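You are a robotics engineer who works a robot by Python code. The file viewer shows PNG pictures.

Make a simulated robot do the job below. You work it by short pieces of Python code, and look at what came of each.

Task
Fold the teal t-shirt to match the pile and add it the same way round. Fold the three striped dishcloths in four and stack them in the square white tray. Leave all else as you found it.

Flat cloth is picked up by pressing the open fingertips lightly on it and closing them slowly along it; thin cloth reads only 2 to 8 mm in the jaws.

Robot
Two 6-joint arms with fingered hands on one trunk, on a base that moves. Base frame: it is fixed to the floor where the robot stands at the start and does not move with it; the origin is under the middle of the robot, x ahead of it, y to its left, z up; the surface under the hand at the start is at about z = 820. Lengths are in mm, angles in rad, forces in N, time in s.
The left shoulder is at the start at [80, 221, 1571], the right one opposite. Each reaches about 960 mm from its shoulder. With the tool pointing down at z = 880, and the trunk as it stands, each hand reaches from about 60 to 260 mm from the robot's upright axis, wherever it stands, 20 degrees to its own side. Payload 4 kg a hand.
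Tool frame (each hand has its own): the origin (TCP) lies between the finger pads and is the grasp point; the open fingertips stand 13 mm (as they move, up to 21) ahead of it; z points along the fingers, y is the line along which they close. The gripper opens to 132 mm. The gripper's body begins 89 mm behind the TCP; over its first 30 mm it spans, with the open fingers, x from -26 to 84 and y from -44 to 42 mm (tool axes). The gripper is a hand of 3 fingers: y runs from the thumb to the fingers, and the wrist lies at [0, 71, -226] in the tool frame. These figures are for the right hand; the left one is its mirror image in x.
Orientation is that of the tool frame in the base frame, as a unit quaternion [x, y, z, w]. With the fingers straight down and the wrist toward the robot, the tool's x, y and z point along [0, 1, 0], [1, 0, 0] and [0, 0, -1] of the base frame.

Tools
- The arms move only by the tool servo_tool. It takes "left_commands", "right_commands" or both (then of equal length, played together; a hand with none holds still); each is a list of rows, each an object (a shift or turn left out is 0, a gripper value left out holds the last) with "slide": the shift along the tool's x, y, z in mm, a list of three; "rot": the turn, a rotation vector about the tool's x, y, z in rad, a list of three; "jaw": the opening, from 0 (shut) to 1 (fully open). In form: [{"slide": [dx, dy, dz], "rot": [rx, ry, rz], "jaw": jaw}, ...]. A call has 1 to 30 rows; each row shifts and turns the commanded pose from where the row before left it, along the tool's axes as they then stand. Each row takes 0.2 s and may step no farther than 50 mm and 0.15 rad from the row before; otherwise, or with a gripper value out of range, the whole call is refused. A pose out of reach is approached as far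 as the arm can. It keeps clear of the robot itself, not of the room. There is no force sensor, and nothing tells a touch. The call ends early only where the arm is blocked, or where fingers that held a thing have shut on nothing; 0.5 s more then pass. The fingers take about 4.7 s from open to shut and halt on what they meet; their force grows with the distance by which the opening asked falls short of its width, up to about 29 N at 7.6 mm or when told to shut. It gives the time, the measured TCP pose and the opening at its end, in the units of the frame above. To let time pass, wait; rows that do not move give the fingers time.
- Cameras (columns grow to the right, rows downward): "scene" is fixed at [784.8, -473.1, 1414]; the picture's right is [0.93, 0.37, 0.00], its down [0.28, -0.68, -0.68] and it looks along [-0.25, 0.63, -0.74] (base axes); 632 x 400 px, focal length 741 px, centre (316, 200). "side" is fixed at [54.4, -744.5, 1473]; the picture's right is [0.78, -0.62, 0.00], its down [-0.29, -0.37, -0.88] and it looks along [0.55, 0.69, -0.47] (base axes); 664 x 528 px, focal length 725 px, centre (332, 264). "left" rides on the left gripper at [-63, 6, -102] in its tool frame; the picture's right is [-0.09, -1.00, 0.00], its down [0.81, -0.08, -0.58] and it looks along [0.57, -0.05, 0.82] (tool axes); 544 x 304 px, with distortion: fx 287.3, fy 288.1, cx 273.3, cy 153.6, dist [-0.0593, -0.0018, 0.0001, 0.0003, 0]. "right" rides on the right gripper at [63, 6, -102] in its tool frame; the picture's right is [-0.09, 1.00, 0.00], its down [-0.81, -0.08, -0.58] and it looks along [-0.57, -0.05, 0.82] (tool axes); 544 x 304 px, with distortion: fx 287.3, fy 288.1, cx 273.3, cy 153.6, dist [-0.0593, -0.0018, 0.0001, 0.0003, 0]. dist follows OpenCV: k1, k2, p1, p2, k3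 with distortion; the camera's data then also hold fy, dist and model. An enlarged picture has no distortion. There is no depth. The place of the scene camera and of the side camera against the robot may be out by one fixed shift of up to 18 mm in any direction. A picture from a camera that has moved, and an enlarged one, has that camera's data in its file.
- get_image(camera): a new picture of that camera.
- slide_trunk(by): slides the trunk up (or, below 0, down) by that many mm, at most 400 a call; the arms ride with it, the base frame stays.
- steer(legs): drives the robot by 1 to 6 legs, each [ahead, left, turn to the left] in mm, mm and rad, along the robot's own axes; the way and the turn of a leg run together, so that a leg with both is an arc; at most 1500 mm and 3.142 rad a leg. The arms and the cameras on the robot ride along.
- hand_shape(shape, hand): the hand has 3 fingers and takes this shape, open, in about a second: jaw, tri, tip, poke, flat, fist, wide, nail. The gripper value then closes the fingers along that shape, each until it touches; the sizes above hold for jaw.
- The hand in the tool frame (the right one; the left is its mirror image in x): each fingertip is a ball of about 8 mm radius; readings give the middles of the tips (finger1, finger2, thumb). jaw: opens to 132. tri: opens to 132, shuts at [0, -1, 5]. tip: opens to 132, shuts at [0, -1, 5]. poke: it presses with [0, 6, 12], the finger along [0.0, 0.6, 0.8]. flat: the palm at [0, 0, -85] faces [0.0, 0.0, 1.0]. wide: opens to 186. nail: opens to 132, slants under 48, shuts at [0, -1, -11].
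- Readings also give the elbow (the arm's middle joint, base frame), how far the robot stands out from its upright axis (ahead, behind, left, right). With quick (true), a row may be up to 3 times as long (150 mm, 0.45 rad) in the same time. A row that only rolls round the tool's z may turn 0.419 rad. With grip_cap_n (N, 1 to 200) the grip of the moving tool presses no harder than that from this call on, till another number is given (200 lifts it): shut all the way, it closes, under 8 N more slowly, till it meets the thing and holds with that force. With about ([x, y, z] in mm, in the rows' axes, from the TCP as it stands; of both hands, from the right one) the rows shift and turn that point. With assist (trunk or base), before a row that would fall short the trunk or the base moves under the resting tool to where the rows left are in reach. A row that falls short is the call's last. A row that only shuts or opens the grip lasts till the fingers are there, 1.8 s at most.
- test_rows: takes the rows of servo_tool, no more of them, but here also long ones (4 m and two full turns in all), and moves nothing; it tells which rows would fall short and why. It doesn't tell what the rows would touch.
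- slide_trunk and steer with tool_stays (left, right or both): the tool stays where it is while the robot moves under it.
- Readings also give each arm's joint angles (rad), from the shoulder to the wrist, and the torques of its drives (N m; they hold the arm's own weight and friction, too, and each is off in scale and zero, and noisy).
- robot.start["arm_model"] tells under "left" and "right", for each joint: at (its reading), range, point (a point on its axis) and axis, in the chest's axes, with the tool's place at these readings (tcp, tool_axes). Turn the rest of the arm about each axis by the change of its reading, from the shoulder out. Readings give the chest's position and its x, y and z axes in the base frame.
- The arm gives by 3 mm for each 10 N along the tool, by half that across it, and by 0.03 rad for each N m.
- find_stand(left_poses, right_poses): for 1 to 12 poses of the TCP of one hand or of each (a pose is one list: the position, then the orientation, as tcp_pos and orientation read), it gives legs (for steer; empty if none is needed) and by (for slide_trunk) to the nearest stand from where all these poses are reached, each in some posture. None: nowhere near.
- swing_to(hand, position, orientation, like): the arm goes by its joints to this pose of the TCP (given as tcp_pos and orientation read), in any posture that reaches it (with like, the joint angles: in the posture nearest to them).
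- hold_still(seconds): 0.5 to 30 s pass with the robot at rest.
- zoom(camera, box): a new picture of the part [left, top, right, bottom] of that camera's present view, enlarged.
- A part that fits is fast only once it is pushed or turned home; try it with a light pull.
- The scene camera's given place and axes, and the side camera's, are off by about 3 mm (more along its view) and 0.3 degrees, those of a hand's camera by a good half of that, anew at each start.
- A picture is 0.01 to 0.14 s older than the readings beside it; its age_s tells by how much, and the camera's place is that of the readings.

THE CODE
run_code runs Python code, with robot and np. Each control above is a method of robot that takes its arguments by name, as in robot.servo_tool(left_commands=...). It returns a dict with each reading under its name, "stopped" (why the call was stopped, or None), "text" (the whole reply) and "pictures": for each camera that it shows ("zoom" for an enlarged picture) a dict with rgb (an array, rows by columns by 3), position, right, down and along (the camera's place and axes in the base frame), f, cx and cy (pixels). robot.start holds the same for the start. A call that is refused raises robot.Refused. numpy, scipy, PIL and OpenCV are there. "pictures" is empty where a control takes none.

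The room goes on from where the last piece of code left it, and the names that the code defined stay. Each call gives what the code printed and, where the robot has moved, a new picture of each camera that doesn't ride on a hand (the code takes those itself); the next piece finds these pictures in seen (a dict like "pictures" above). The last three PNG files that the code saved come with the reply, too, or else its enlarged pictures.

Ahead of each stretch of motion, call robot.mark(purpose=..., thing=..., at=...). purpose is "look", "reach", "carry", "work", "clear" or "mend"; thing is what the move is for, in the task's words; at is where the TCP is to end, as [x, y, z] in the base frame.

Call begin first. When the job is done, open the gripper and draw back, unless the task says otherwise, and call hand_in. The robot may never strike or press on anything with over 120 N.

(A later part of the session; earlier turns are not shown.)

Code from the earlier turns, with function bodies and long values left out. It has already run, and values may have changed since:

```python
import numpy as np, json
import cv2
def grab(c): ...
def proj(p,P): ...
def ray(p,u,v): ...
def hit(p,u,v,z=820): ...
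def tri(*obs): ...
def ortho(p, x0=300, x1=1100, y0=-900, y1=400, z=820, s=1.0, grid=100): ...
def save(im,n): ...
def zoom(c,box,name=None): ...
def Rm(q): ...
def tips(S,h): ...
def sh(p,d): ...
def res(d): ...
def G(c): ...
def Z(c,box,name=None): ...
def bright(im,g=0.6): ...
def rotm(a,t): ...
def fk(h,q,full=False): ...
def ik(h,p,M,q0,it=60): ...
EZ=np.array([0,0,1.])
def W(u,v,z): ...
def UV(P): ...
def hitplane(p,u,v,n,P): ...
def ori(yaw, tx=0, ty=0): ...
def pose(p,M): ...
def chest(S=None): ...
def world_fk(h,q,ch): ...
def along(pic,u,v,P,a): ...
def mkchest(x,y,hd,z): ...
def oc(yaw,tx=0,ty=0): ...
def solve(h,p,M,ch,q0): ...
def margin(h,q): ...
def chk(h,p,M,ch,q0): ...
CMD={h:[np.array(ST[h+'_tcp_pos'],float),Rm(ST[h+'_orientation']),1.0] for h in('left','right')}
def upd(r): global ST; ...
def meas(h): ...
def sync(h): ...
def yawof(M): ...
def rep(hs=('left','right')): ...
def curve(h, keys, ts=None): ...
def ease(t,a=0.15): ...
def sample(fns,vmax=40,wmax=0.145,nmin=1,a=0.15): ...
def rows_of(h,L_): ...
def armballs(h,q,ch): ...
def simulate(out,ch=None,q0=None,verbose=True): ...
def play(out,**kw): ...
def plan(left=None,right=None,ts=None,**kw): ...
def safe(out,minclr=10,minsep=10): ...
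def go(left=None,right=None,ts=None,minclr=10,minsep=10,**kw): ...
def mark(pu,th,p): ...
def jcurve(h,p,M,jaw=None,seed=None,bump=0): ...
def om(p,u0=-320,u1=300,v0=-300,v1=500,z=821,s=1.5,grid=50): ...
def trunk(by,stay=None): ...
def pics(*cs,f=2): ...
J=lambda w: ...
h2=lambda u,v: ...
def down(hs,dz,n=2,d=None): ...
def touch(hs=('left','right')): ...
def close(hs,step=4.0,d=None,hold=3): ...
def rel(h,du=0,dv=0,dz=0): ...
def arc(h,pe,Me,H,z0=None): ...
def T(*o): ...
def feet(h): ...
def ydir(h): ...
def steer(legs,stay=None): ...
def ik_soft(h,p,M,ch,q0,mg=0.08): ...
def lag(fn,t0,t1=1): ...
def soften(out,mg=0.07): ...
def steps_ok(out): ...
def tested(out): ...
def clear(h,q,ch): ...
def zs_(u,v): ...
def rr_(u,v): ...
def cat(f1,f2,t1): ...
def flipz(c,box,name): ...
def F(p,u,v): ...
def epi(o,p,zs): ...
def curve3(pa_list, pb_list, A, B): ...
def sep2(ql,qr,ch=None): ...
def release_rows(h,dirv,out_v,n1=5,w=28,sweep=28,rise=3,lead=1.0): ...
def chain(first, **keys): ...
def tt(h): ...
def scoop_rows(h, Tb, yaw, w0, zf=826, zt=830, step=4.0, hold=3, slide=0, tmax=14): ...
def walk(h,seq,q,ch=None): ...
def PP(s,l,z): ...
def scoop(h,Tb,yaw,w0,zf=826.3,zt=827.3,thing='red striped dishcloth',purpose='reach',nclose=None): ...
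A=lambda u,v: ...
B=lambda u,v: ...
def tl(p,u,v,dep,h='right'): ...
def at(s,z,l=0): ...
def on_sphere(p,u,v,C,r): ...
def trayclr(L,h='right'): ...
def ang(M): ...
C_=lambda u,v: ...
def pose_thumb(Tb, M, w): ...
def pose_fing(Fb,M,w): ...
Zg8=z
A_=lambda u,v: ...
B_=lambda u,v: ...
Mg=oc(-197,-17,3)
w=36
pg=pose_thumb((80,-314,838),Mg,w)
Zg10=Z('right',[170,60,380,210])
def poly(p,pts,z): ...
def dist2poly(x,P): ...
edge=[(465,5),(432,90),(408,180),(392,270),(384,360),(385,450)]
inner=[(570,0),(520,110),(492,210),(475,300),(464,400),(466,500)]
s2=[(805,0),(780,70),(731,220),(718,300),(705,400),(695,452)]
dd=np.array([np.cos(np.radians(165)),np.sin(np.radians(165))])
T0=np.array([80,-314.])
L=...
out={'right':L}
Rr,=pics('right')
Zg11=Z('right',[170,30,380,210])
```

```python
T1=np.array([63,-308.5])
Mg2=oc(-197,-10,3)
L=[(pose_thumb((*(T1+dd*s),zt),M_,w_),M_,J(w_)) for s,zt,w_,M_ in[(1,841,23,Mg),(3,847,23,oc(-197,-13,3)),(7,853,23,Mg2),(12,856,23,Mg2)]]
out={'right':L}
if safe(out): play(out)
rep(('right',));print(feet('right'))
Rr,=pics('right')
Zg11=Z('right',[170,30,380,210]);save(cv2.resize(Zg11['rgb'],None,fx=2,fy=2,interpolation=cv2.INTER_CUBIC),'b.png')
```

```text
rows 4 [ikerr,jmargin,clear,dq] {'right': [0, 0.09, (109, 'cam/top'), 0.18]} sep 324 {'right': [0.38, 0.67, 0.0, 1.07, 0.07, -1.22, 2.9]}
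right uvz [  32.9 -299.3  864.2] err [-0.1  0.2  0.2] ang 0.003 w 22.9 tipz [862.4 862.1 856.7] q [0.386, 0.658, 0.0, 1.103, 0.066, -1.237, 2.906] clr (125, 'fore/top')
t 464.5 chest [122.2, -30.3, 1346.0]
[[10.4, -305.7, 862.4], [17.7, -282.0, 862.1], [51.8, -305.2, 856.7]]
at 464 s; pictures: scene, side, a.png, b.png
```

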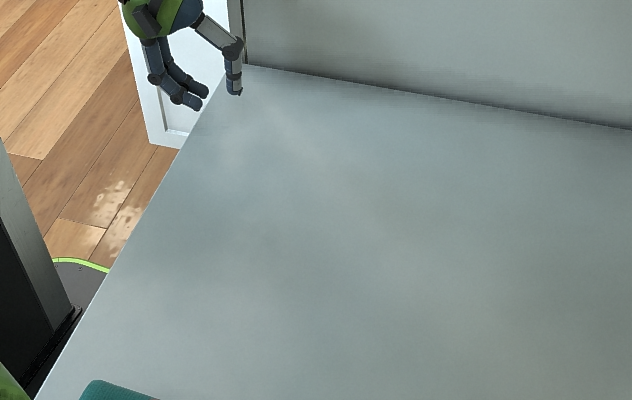

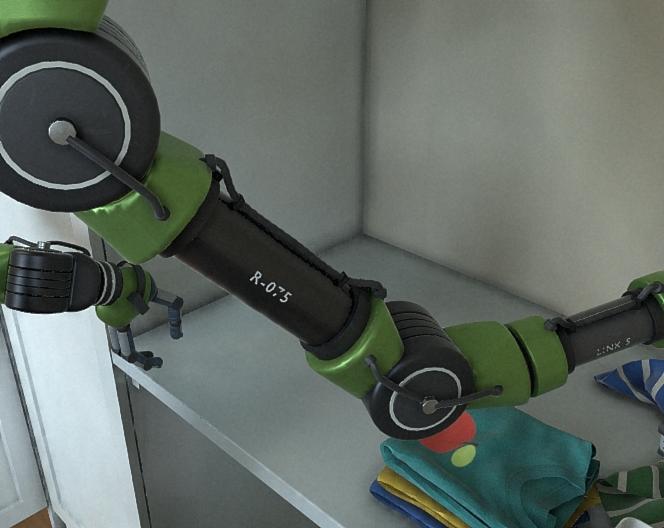

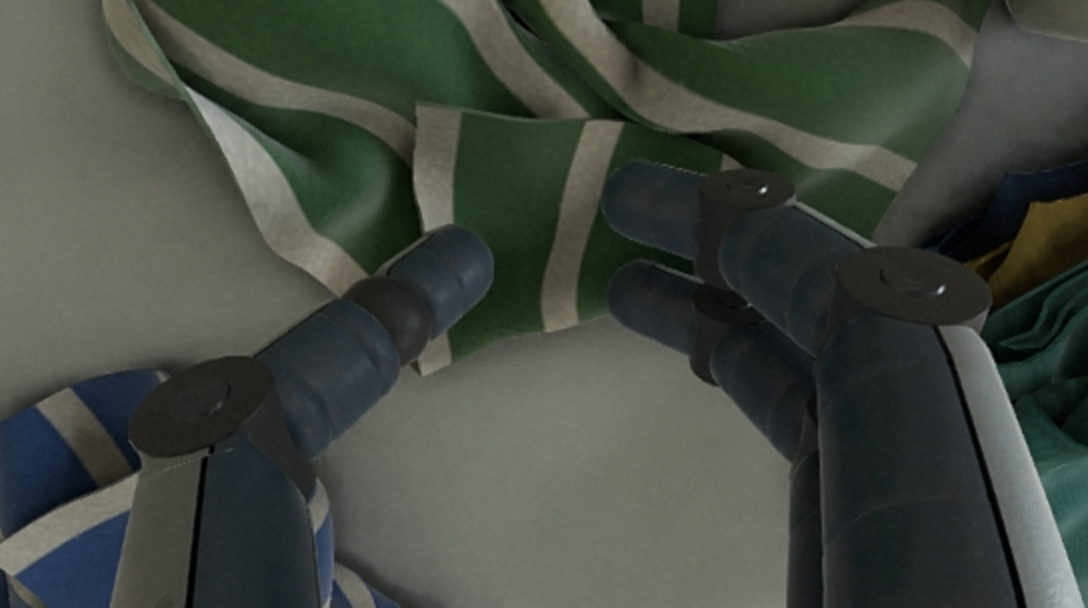

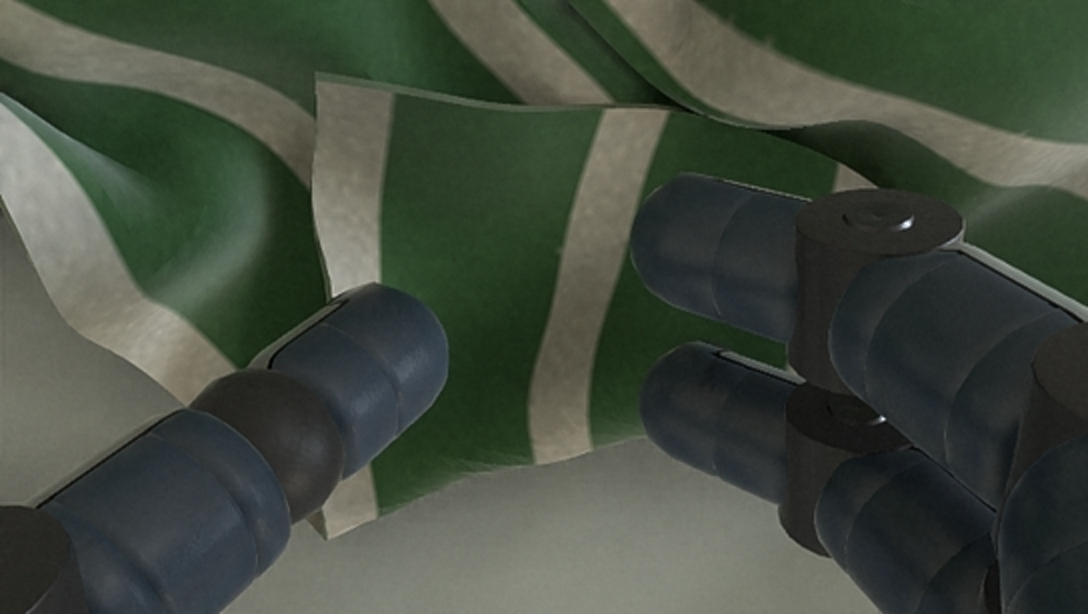

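```python
Zg12=Z('right',[170,20,330,130]);save(cv2.resize(Zg12['rgb'],None,fx=2,fy=2,interpolation=cv2.INTER_CUBIC),'a.png')
for nm,a in[('C',(317,73)),('Cs',(394,93)),('s2a',(604,108)),('s2b',(670,108)),('e20',(312,190)),('e20i',(381,190)),('e35',(330,295)),('e35i',(382,283)),('bend',(326,540))]:
    print(nm,[UV(hit(Zg11,*h2(*a),z=zz)).round(1).tolist() for zz in(830,838,846,854)])
print(UV(Zg11['position']))
Sd=G('side');Zs=Z('side',[604,440,664,510],'b.png');print(proj(Zs,W(40,-335,850)))
```

```text
C [[44.9, -335.4, 830.0], [44.0, -336.7, 838.0], [43.0, -338.0, 846.0], [42.1, -339.2, 854.0]]
Cs [[36.7, -328.7, 830.0], [36.2, -330.4, 838.0], [35.8, -332.1, 846.0], [35.3, -333.8, 854.0]]
s2a [[10.3, -314.4, 830.0], [11.4, -316.9, 838.0], [12.4, -319.4, 846.0], [13.5, -321.9, 854.0]]
s2b [[1.4, -310.3, 830.0], [2.9, -313.0, 838.0], [4.5, -315.7, 846.0], [6.0, -318.5, 854.0]]
e20 [[53.4, -321.6, 830.0], [51.9, -323.7, 838.0], [50.5, -325.7, 846.0], [49.1, -327.8, 854.0]]
e20i [[44.6, -317.4, 830.0], [43.6, -319.7, 838.0], [42.7, -322.0, 846.0], [41.8, -324.4, 854.0]]
e35 [[58.9, -306.2, 830.0], [57.2, -309.2, 838.0], [55.4, -312.1, 846.0], [53.7, -315.1, 854.0]]
e35i [[51.0, -304.4, 830.0], [49.7, -307.5, 838.0], [48.4, -310.6, 846.0], [47.2, -313.7, 854.0]]
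bend [[81.9, -265.7, 830.0], [78.8, -271.0, 838.0], [75.7, -276.3, 846.0], [72.7, -281.6, 854.0]]
[  28.6 -358.   969.3]
[1093.79680633  314.07916616]
at 464 s; pictures: a.png, b.png
```

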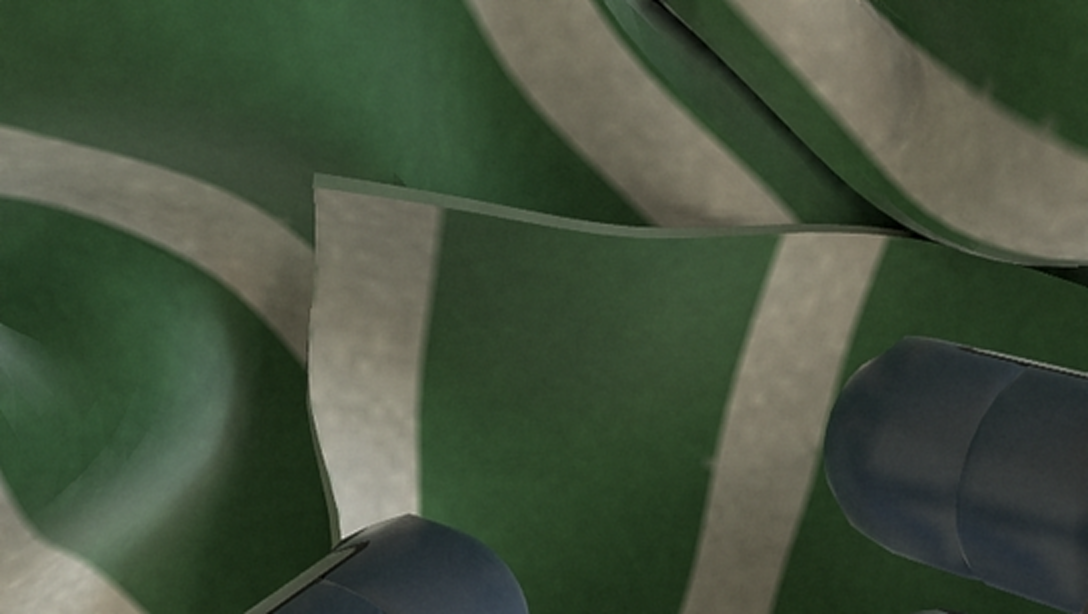

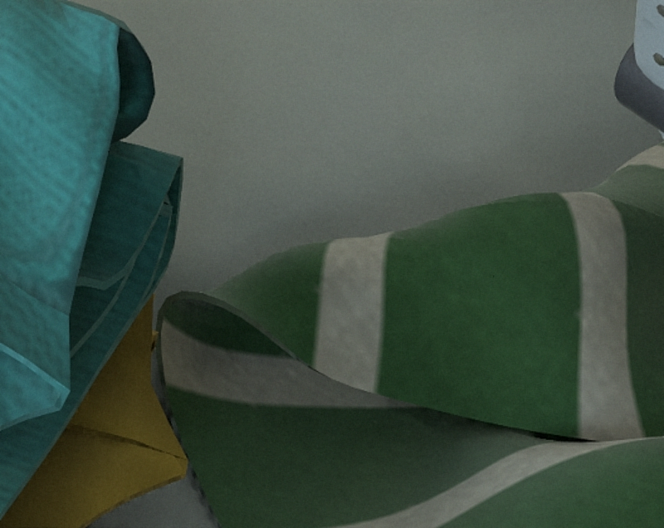

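```python
rows=scoop_rows('right',(69,-315),-197,39,zf=834,zt=832,slide=39,tmax=8)
mark('reach','green striped dishcloth',rows[-1][0])
out=plan(right=[(rows[0][0]+EZ*18,rows[0][1],rows[0][2]),rows[0]],vmax=10,nmin=5)
out['right']+=rows[1:6]
if safe(out): play(out)
rep(('right',));print(feet('right'),len(rows))
Rr,=pics('right')
Zg13=Z('right',[170,50,380,200]);save(cv2.resize(Zg13['rgb'],None,fx=2,fy=2,interpolation=cv2.INTER_CUBIC),'b.png')
```

```text
rows 10 [ikerr,jmargin,clear,dq] {'right': [0, 0.1, (95, 'cam/top'), 0.04]} sep 318 {'right': [0.42, 0.59, 0.0, 1.12, 0.16, -1.09, 2.87]}
right uvz [  32.5 -303.9  837.9] err [-0.3 -0.   0.4] ang 0.007 w 18.2 tipz [833.2 833.8 831.8] q [0.421, 0.571, 0.0, 1.157, 0.161, -1.098, 2.873] clr (97, 'cam/top')
t 467.1 chest [121.8, -30.3, 1346.0]
[[12.3, -309.6, 833.2], [19.2, -287.4, 833.8], [51.1, -309.6, 831.8]] 12
at 467 s; pictures: scene, side, a.png, b.png
```

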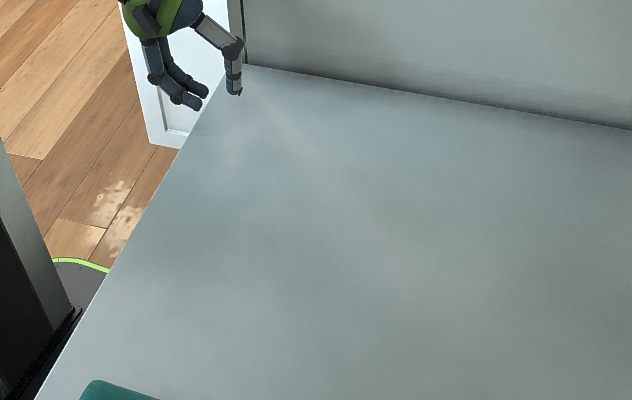

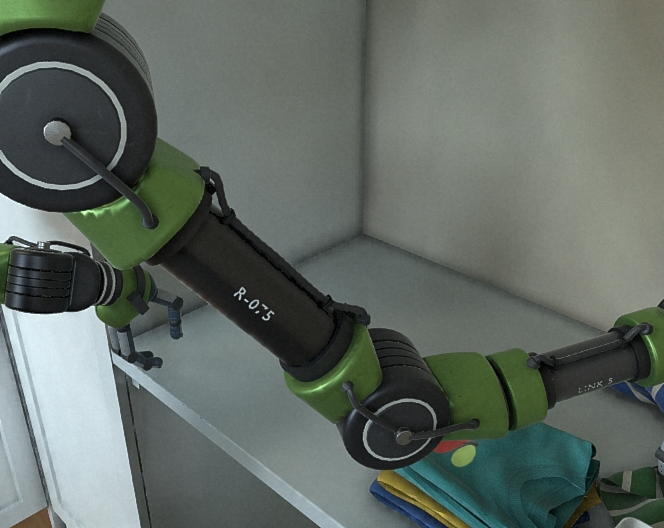

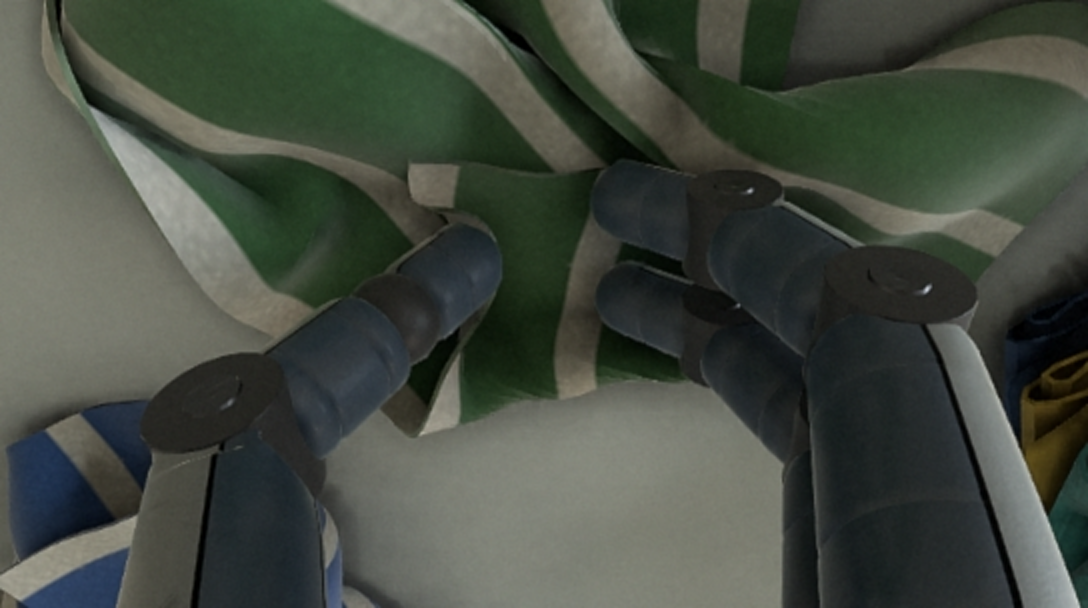

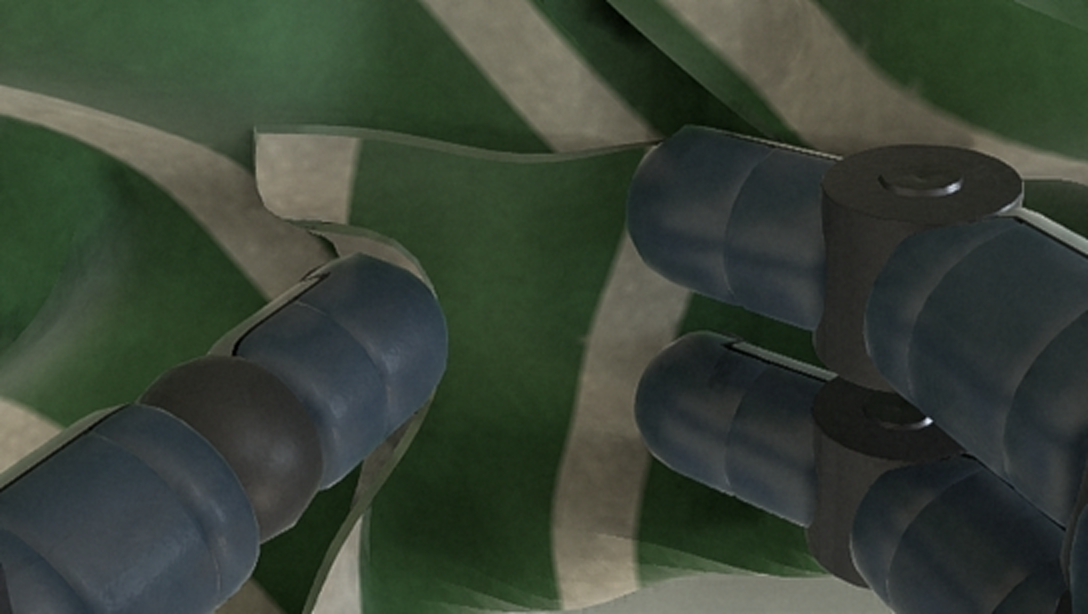

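```python
mark('mend','green striped dishcloth',W(75,-368,895))
out=plan(right=[(rel('right',3,-1,16),oc(-195,0,0),J(26)),(W(55,-335,885),oc(-188,0,3),J(30)),(W(78,-368,897),oc(-180,0,6),J(30))],vmax=20)
if safe(out): play(out)
rep(('right',));print(feet('right'))
Rr,=pics('right')
Zg14=Z('right',[180,20,380,190]);save(cv2.resize(Zg14['rgb'],None,fx=2,fy=2,interpolation=cv2.INTER_CUBIC),'b.png')
save(om(Rr,-40,160,-440,-240,z=845,s=3.5,grid=20),'c.png')
```

```text
rows 7 [ikerr,jmargin,clear,dq] {'right': [0, 0.16, (102, 'fore/top'), 0.09]} sep 317 {'right': [0.47, 0.81, 0.0, 0.9, 0.34, -1.08, 2.45]}
right uvz [  77.7 -368.1  897.1] err [-0.3 -0.1  0.1] ang 0.003 w 29.9 tipz [893.6 891.2 893. ] q [0.475, 0.789, 0.0, 0.935, 0.337, -1.1, 2.452] clr (155, 'thumb/back')
t 469.1 chest [122.2, -30.6, 1346.0]
[[54.4, -380.0, 893.6], [54.7, -356.1, 891.2], [102.9, -368.3, 893.0]]
at 469 s; pictures: scene, side, a.png, b.png, c.png
```

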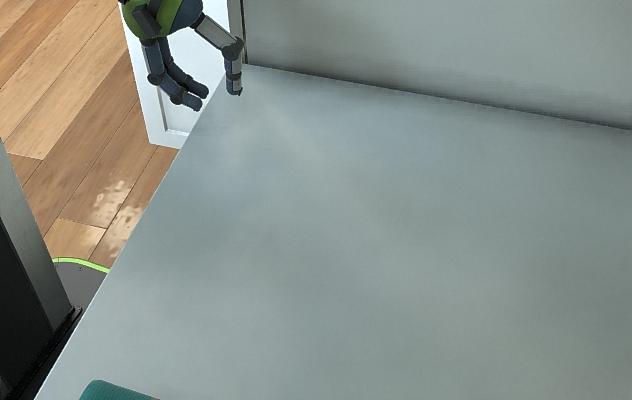

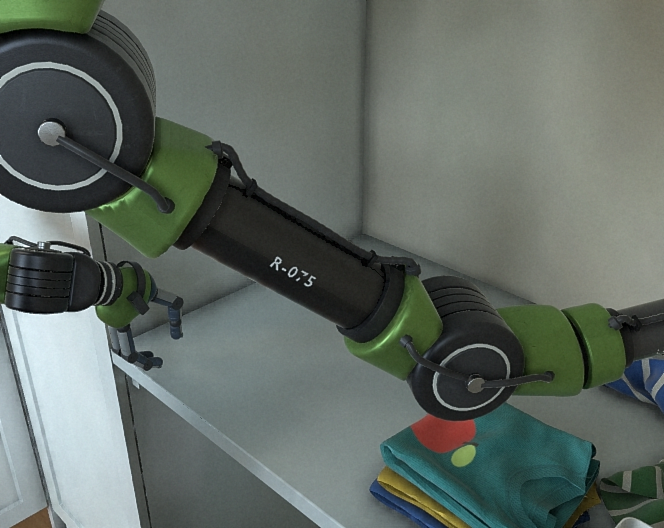

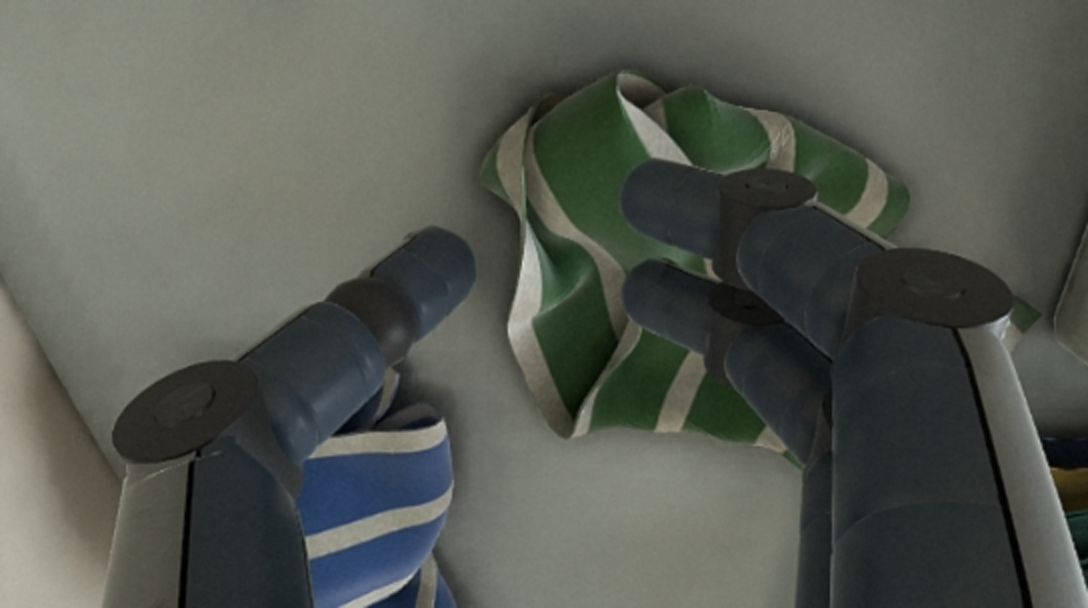

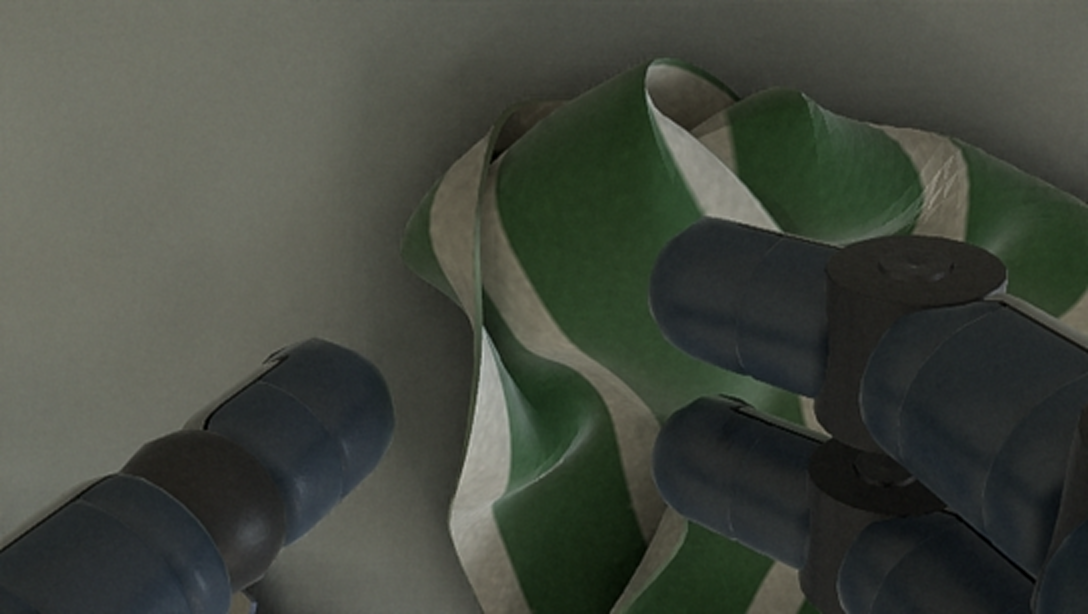

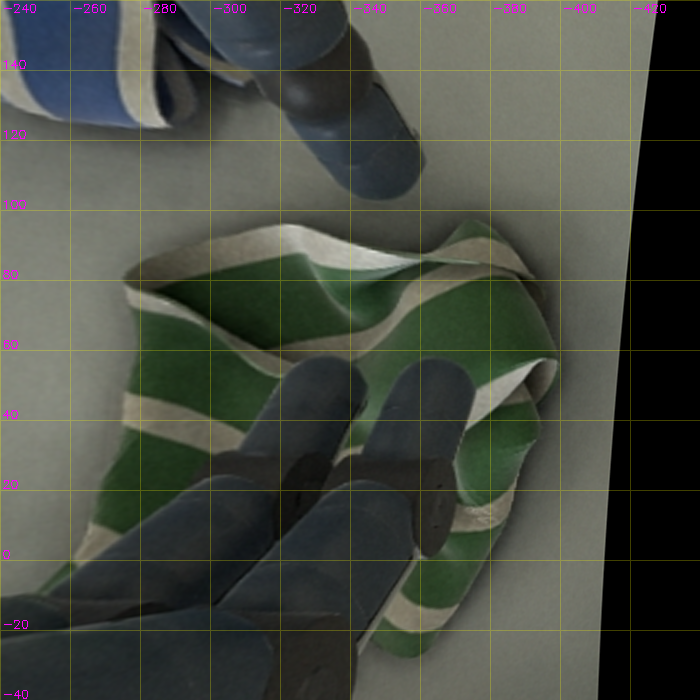

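```python
A_=lambda u,v:(Zg11,*h2(u,v));B_=lambda u,v:(Zg14,*h2(u,v))
print('edge',curve3([(2,200),(30,255),(55,300),(75,325),(130,365),(180,402)],[(490,140),(480,220),(478,320),(474,400),(463,470),(450,515),(455,555),(482,612)],A_,B_))
print('inner',curve3([(2,97),(55,150),(100,215),(145,295),(230,370)],[(484,335),(500,375),(510,430),(510,470),(494,505),(503,555),(530,612)],A_,B_))
print('stripe2 left',curve3([(5,62),(100,88),(200,108),(260,140),(305,185)],[(480,200),(486,280),(520,345),(570,368),(605,410),(622,470),(635,530)],A_,B_))
print('stripe2 right',curve3([(5,5),(100,33),(200,62),(260,85),(310,112)],[(498,170),(505,230),(535,290),(580,350),(630,385),(660,425)],A_,B_))
print(UV(Zg14['position']))
```

```text
edge [([91.0, -338.0, 831.0], 0.0), ([93.0, -330.0, 830.0], 0.0), ([95.0, -322.0, 828.0], 0.2), ([97.0, -317.0, 824.0], 0.0), ([101.0, -302.0, 808.0], 0.0), ([103.0, -287.0, 796.0], 0.2)]
inner [([88.0, -348.0, 818.0], 0.0), ([85.0, -340.0, 819.0], 0.2), ([84.0, -329.0, 821.0], 0.0), ([88.0, -314.0, 817.0], 0.2), ([91.0, -288.0, 794.0], 0.0)]
stripe2 left [([82.0, -352.0, 824.0], 0.0), ([85.0, -341.0, 784.0], 0.0), ([96.0, -316.0, 682.0], 0.2), ([97.0, -291.0, 625.0], 0.0), ([63.0, -310.0, 780.0], 0.0)]
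stripe2 right [([74.0, -358.0, 836.0], 0.0), ([78.0, -349.0, 793.0], 0.0), ([82.0, -330.0, 716.0], 0.0), ([85.0, -309.0, 640.0], 0.0), ([86.0, -280.0, 563.0], 0.2)]
[  72.7 -420.  1005.6]
at 469 s; pictures: none, as the robot has not moved
```

```python
rows=scoop_rows('right',(111,-368),-180,27,zf=833.5,zt=831,slide=27,tmax=8)
mark('reach','green striped dishcloth',rows[-1][0])
out=plan(right=[(rows[0][0]+EZ*30,rows[0][1],rows[0][2]),rows[0]],vmax=14,nmin=5)
out['right']+=rows[1:3]
if safe(out): play(out)
rep(('right',));print(feet('right'),len(rows))
Rr,=pics('right')
Zg15=Z('right',[170,50,380,200]);save(cv2.resize(Zg15['rgb'],None,fx=2,fy=2,interpolation=cv2.INTER_CUBIC),'b.png')
```

```text
rows 8 [ikerr,jmargin,clear,dq] {'right': [8, 0.01, (97, 'cam/top'), 0.24]} sep 343 {'right': [0.48, 1.14, 0.0, 0.08, 0.51, -0.73, 2.24]}
right uvz [  77.7 -368.1  897.1] err [-0.3 -0.1  0.1] ang 0.003 w 29.9 tipz [893.6 891.2 893. ] q [0.475, 0.789, 0.0, 0.935, 0.337, -1.1, 2.452] clr (155, 'thumb/back')
t 469.1 chest [122.2, -30.6, 1346.0]
[[54.4, -380.0, 893.6], [54.7, -356.1, 891.2], [102.9, -368.3, 893.0]] 9
at 469 s; pictures: a.png, b.png
```

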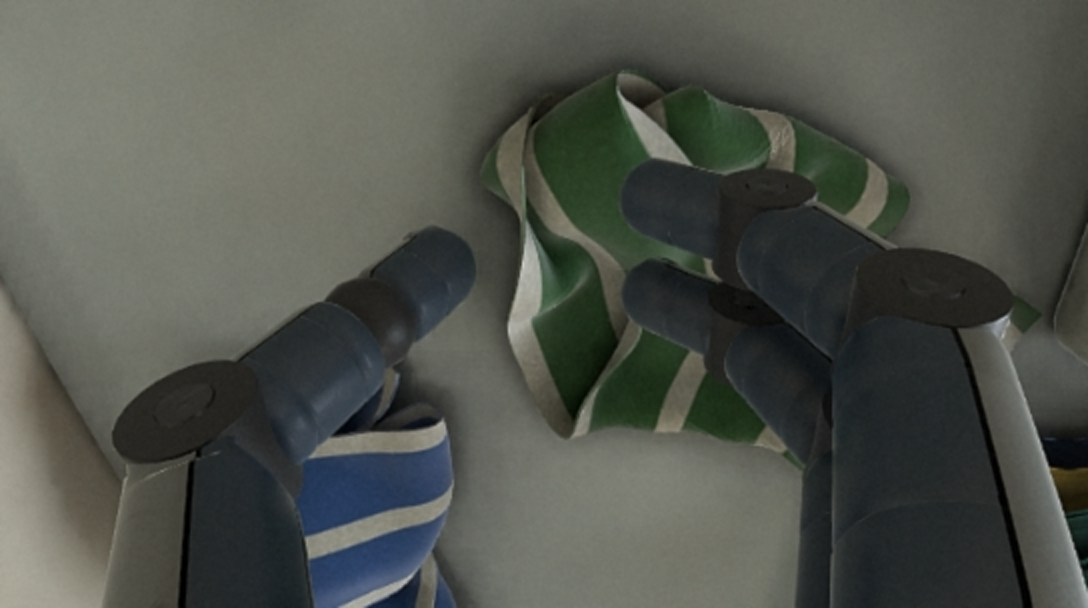

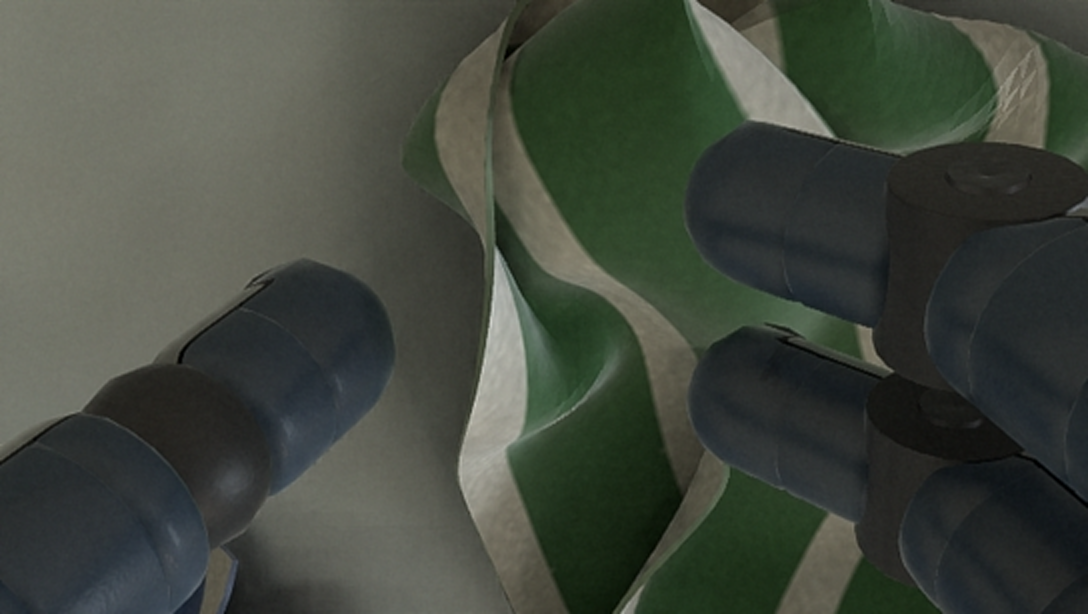

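```python
Mg=oc(-180,0,8);Fb=(68,-368,833)
rows=[(pose_fing(Fb,Mg,w_),Mg,J(w_)) for w_ in(27,23,19,15,12)]
pc=pose_fing(Fb,Mg,6);rows+=[(pc,Mg,0)]*4
out=plan(right=[(rows[0][0]+EZ*30,rows[0][1],rows[0][2]),rows[0]],vmax=14,nmin=5)
out['right']+=rows[1:3]
if safe(out): play(out)
rep(('right',));print(feet('right'),len(rows))
Rr,=pics('right')
Zg15=Z('right',[170,50,380,200]);save(cv2.resize(Zg15['rgb'],None,fx=2,fy=2,interpolation=cv2.INTER_CUBIC),'b.png')
```

```text
rows 8 [ikerr,jmargin,clear,dq] {'right': [0, 0.56, (103, 'cam/top'), 0.07]} sep 341 {'right': [0.45, 0.83, 0.0, 0.67, 0.35, -0.87, 2.37]}
right uvz [  85.2 -367.1  837.7] err [-0.3  0.1 -0.3] ang 0.004 w 13.5 tipz [838.2 833.6 838.9] q [0.457, 0.805, 0.0, 0.728, 0.346, -0.89, 2.384] clr (106, 'cam/top')
t 471.4 chest [122.1, -30.5, 1346.0]
[[76.9, -379.1, 838.2], [77.4, -356.0, 833.6], [91.4, -366.7, 838.9]] 9
at 472 s; pictures: scene, side, a.png, b.png
```

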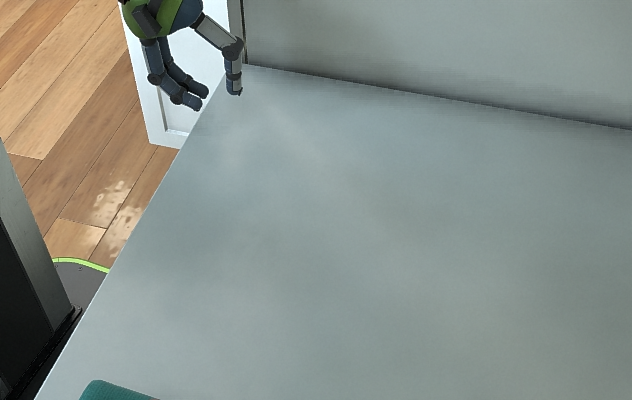

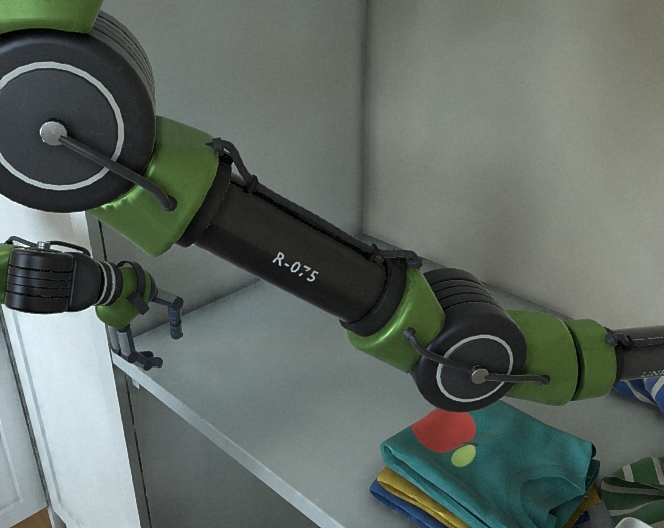

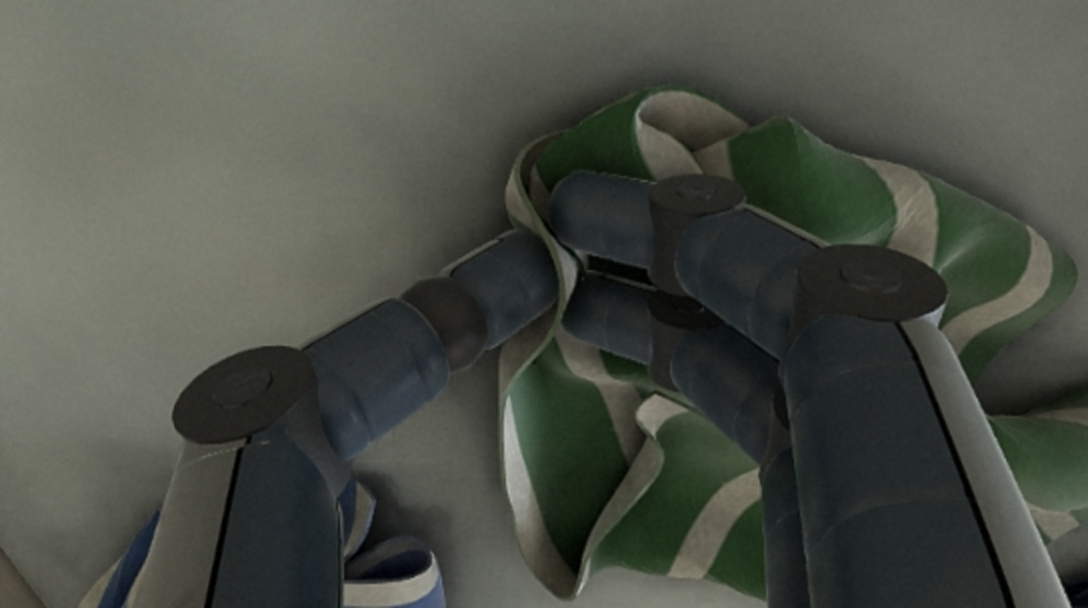

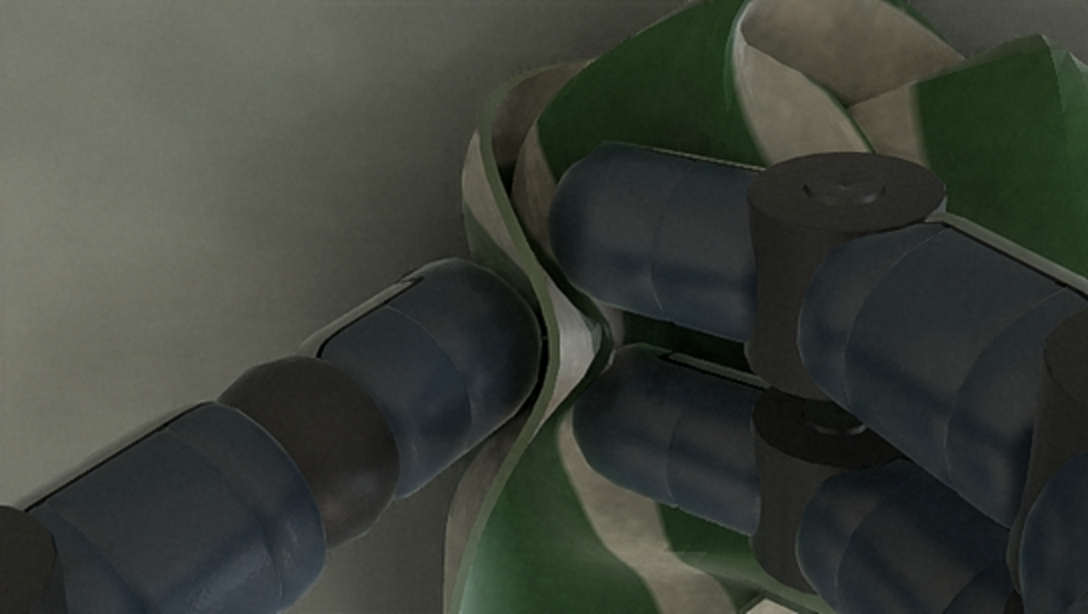

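```python
p0=CMD['right'][0].copy()
play({'right':[(p0,Mg,0)]*3})
mark('carry','green striped dishcloth',W(70,-355,910))
go(right=[(W(80,-362,870),Mg,0),(W(65,-352,915),oc(-176,3,5),0)],vmax=16)
rep(('right',));print(tt('right'))
Rr,=pics('right')
Zg16=Z('right',[170,50,380,200]);save(cv2.resize(Zg16['rgb'],None,fx=2,fy=2,interpolation=cv2.INTER_CUBIC),'b.png')
```

```text
rows 7 [ikerr,jmargin,clear,dq] {'right': [0, 0.57, (109, 'cam/top'), 0.08]} sep 335 {'right': [0.49, 0.72, 0.0, 1.1, 0.42, -1.19, 2.4]}
right uvz [  64.4 -352.3  914.5] err [-0.5 -0.3 -0.5] ang 0.002 w 7.1 tipz [912.7 910.  915.1] q [0.492, 0.702, 0.0, 1.133, 0.421, -1.199, 2.403] clr (140, 'elbow/top')
t 475.1 chest [122.1, -30.6, 1346.0]
[[12.2, 6.4, 2.5], [-11.8, 5.7, 3.2], [-0.1, -4.9, -0.4]]
at 475 s; pictures: scene, side, a.png, b.png
```

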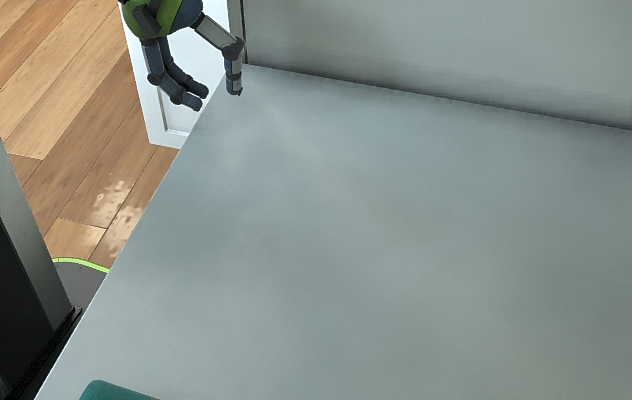

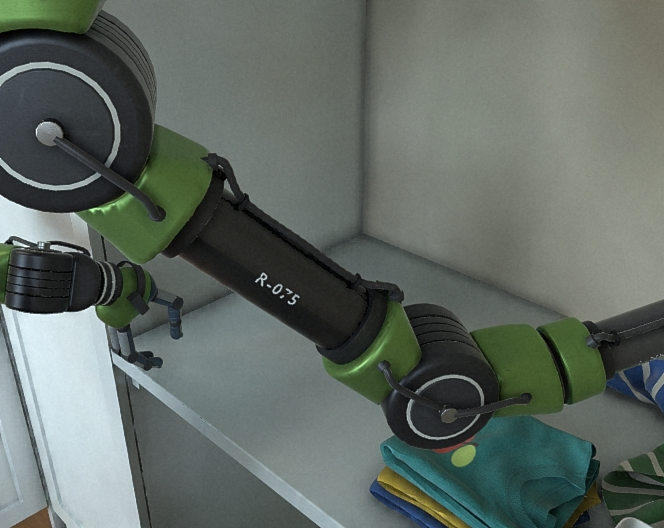

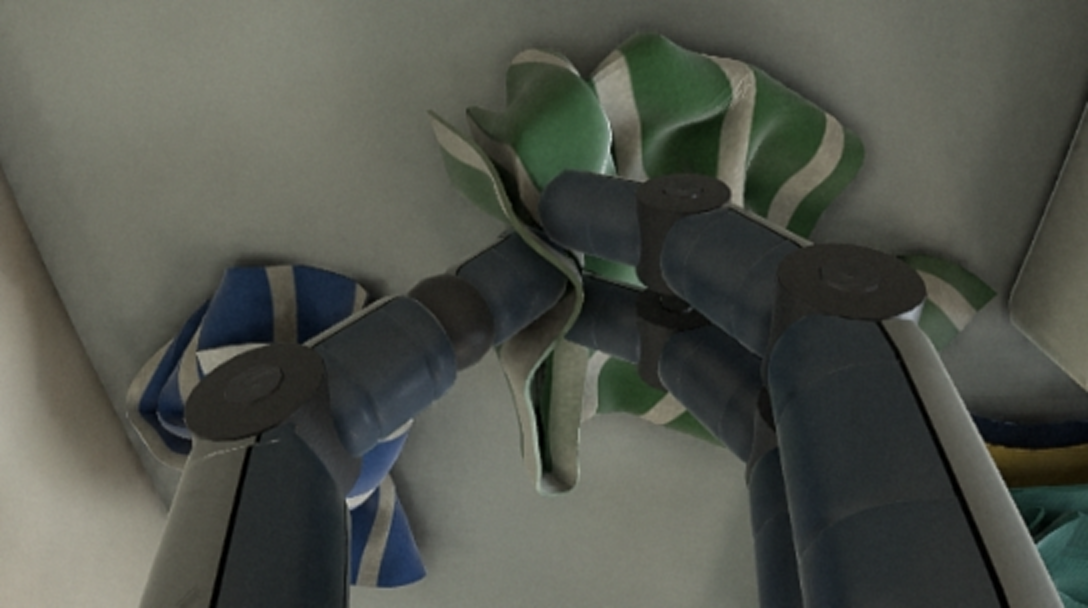

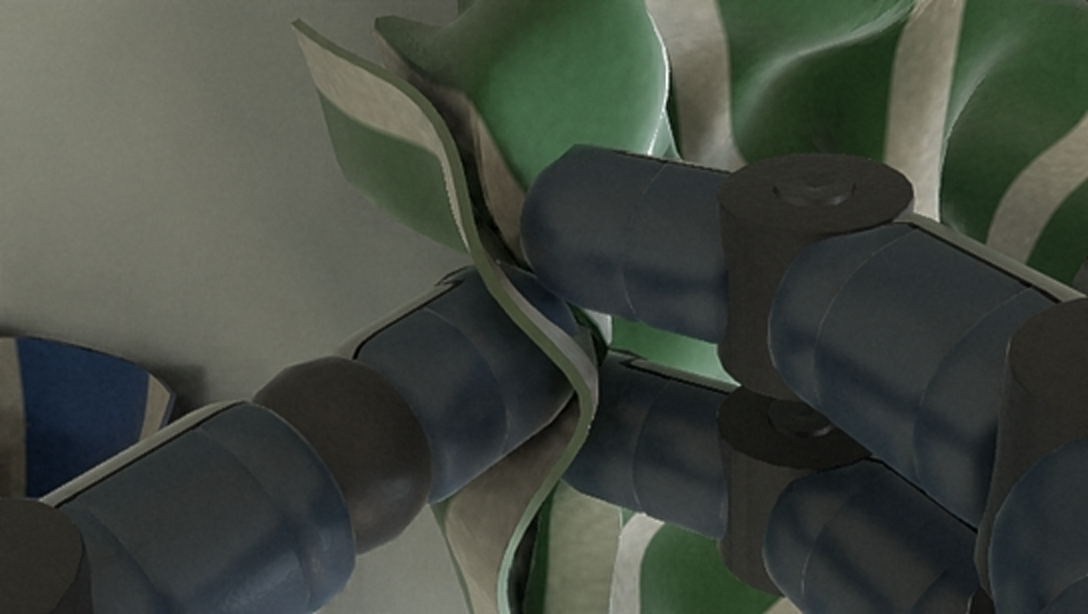

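```python
mark('carry','green striped dishcloth',W(-40,40,1160))
out=plan(right=[(W(72,-325,1030),oc(-172,8,3),0),(W(60,-190,1055),oc(-163,10,0),0),(W(35,-40,1010),oc(-152,8,0),0)],vmax=34)
if safe(out,minclr=25):
    play(out);trunk(164)
rep()
pics('scene','side','right')
```

```text
rows 18 [ikerr,jmargin,clear,dq] {'right': [0, 0.36, (68, 'wrist/camera'), 0.08]} sep 267 {'right': [0.09, 0.45, 0.0, 1.84, 0.5, -1.59, 2.64]}
left uvz [-274.6  355.3 1032.7] err [ 0.3  0.4 -1.3] ang 0.006 w 32.8 tipz [1017.9 1016.7 1039.6] q [-1.138, -0.782, 0.0, 2.436, -1.101, -1.354, -1.768] clr (33, 'cam/left')
right uvz [  35.6  -40.2 1173.7] err [ 0.6 -0.2 -0.3] ang 0.003 w 7.0 tipz [1170.3 1169.7 1174.8] q [0.094, 0.445, 0.0, 1.855, 0.503, -1.592, 2.641] clr (96, 'wrist/camera')
t 482.9 chest [121.7, -29.5, 1509.8]
at 484 s; pictures: scene, side, a.png, b.png, c.png
```

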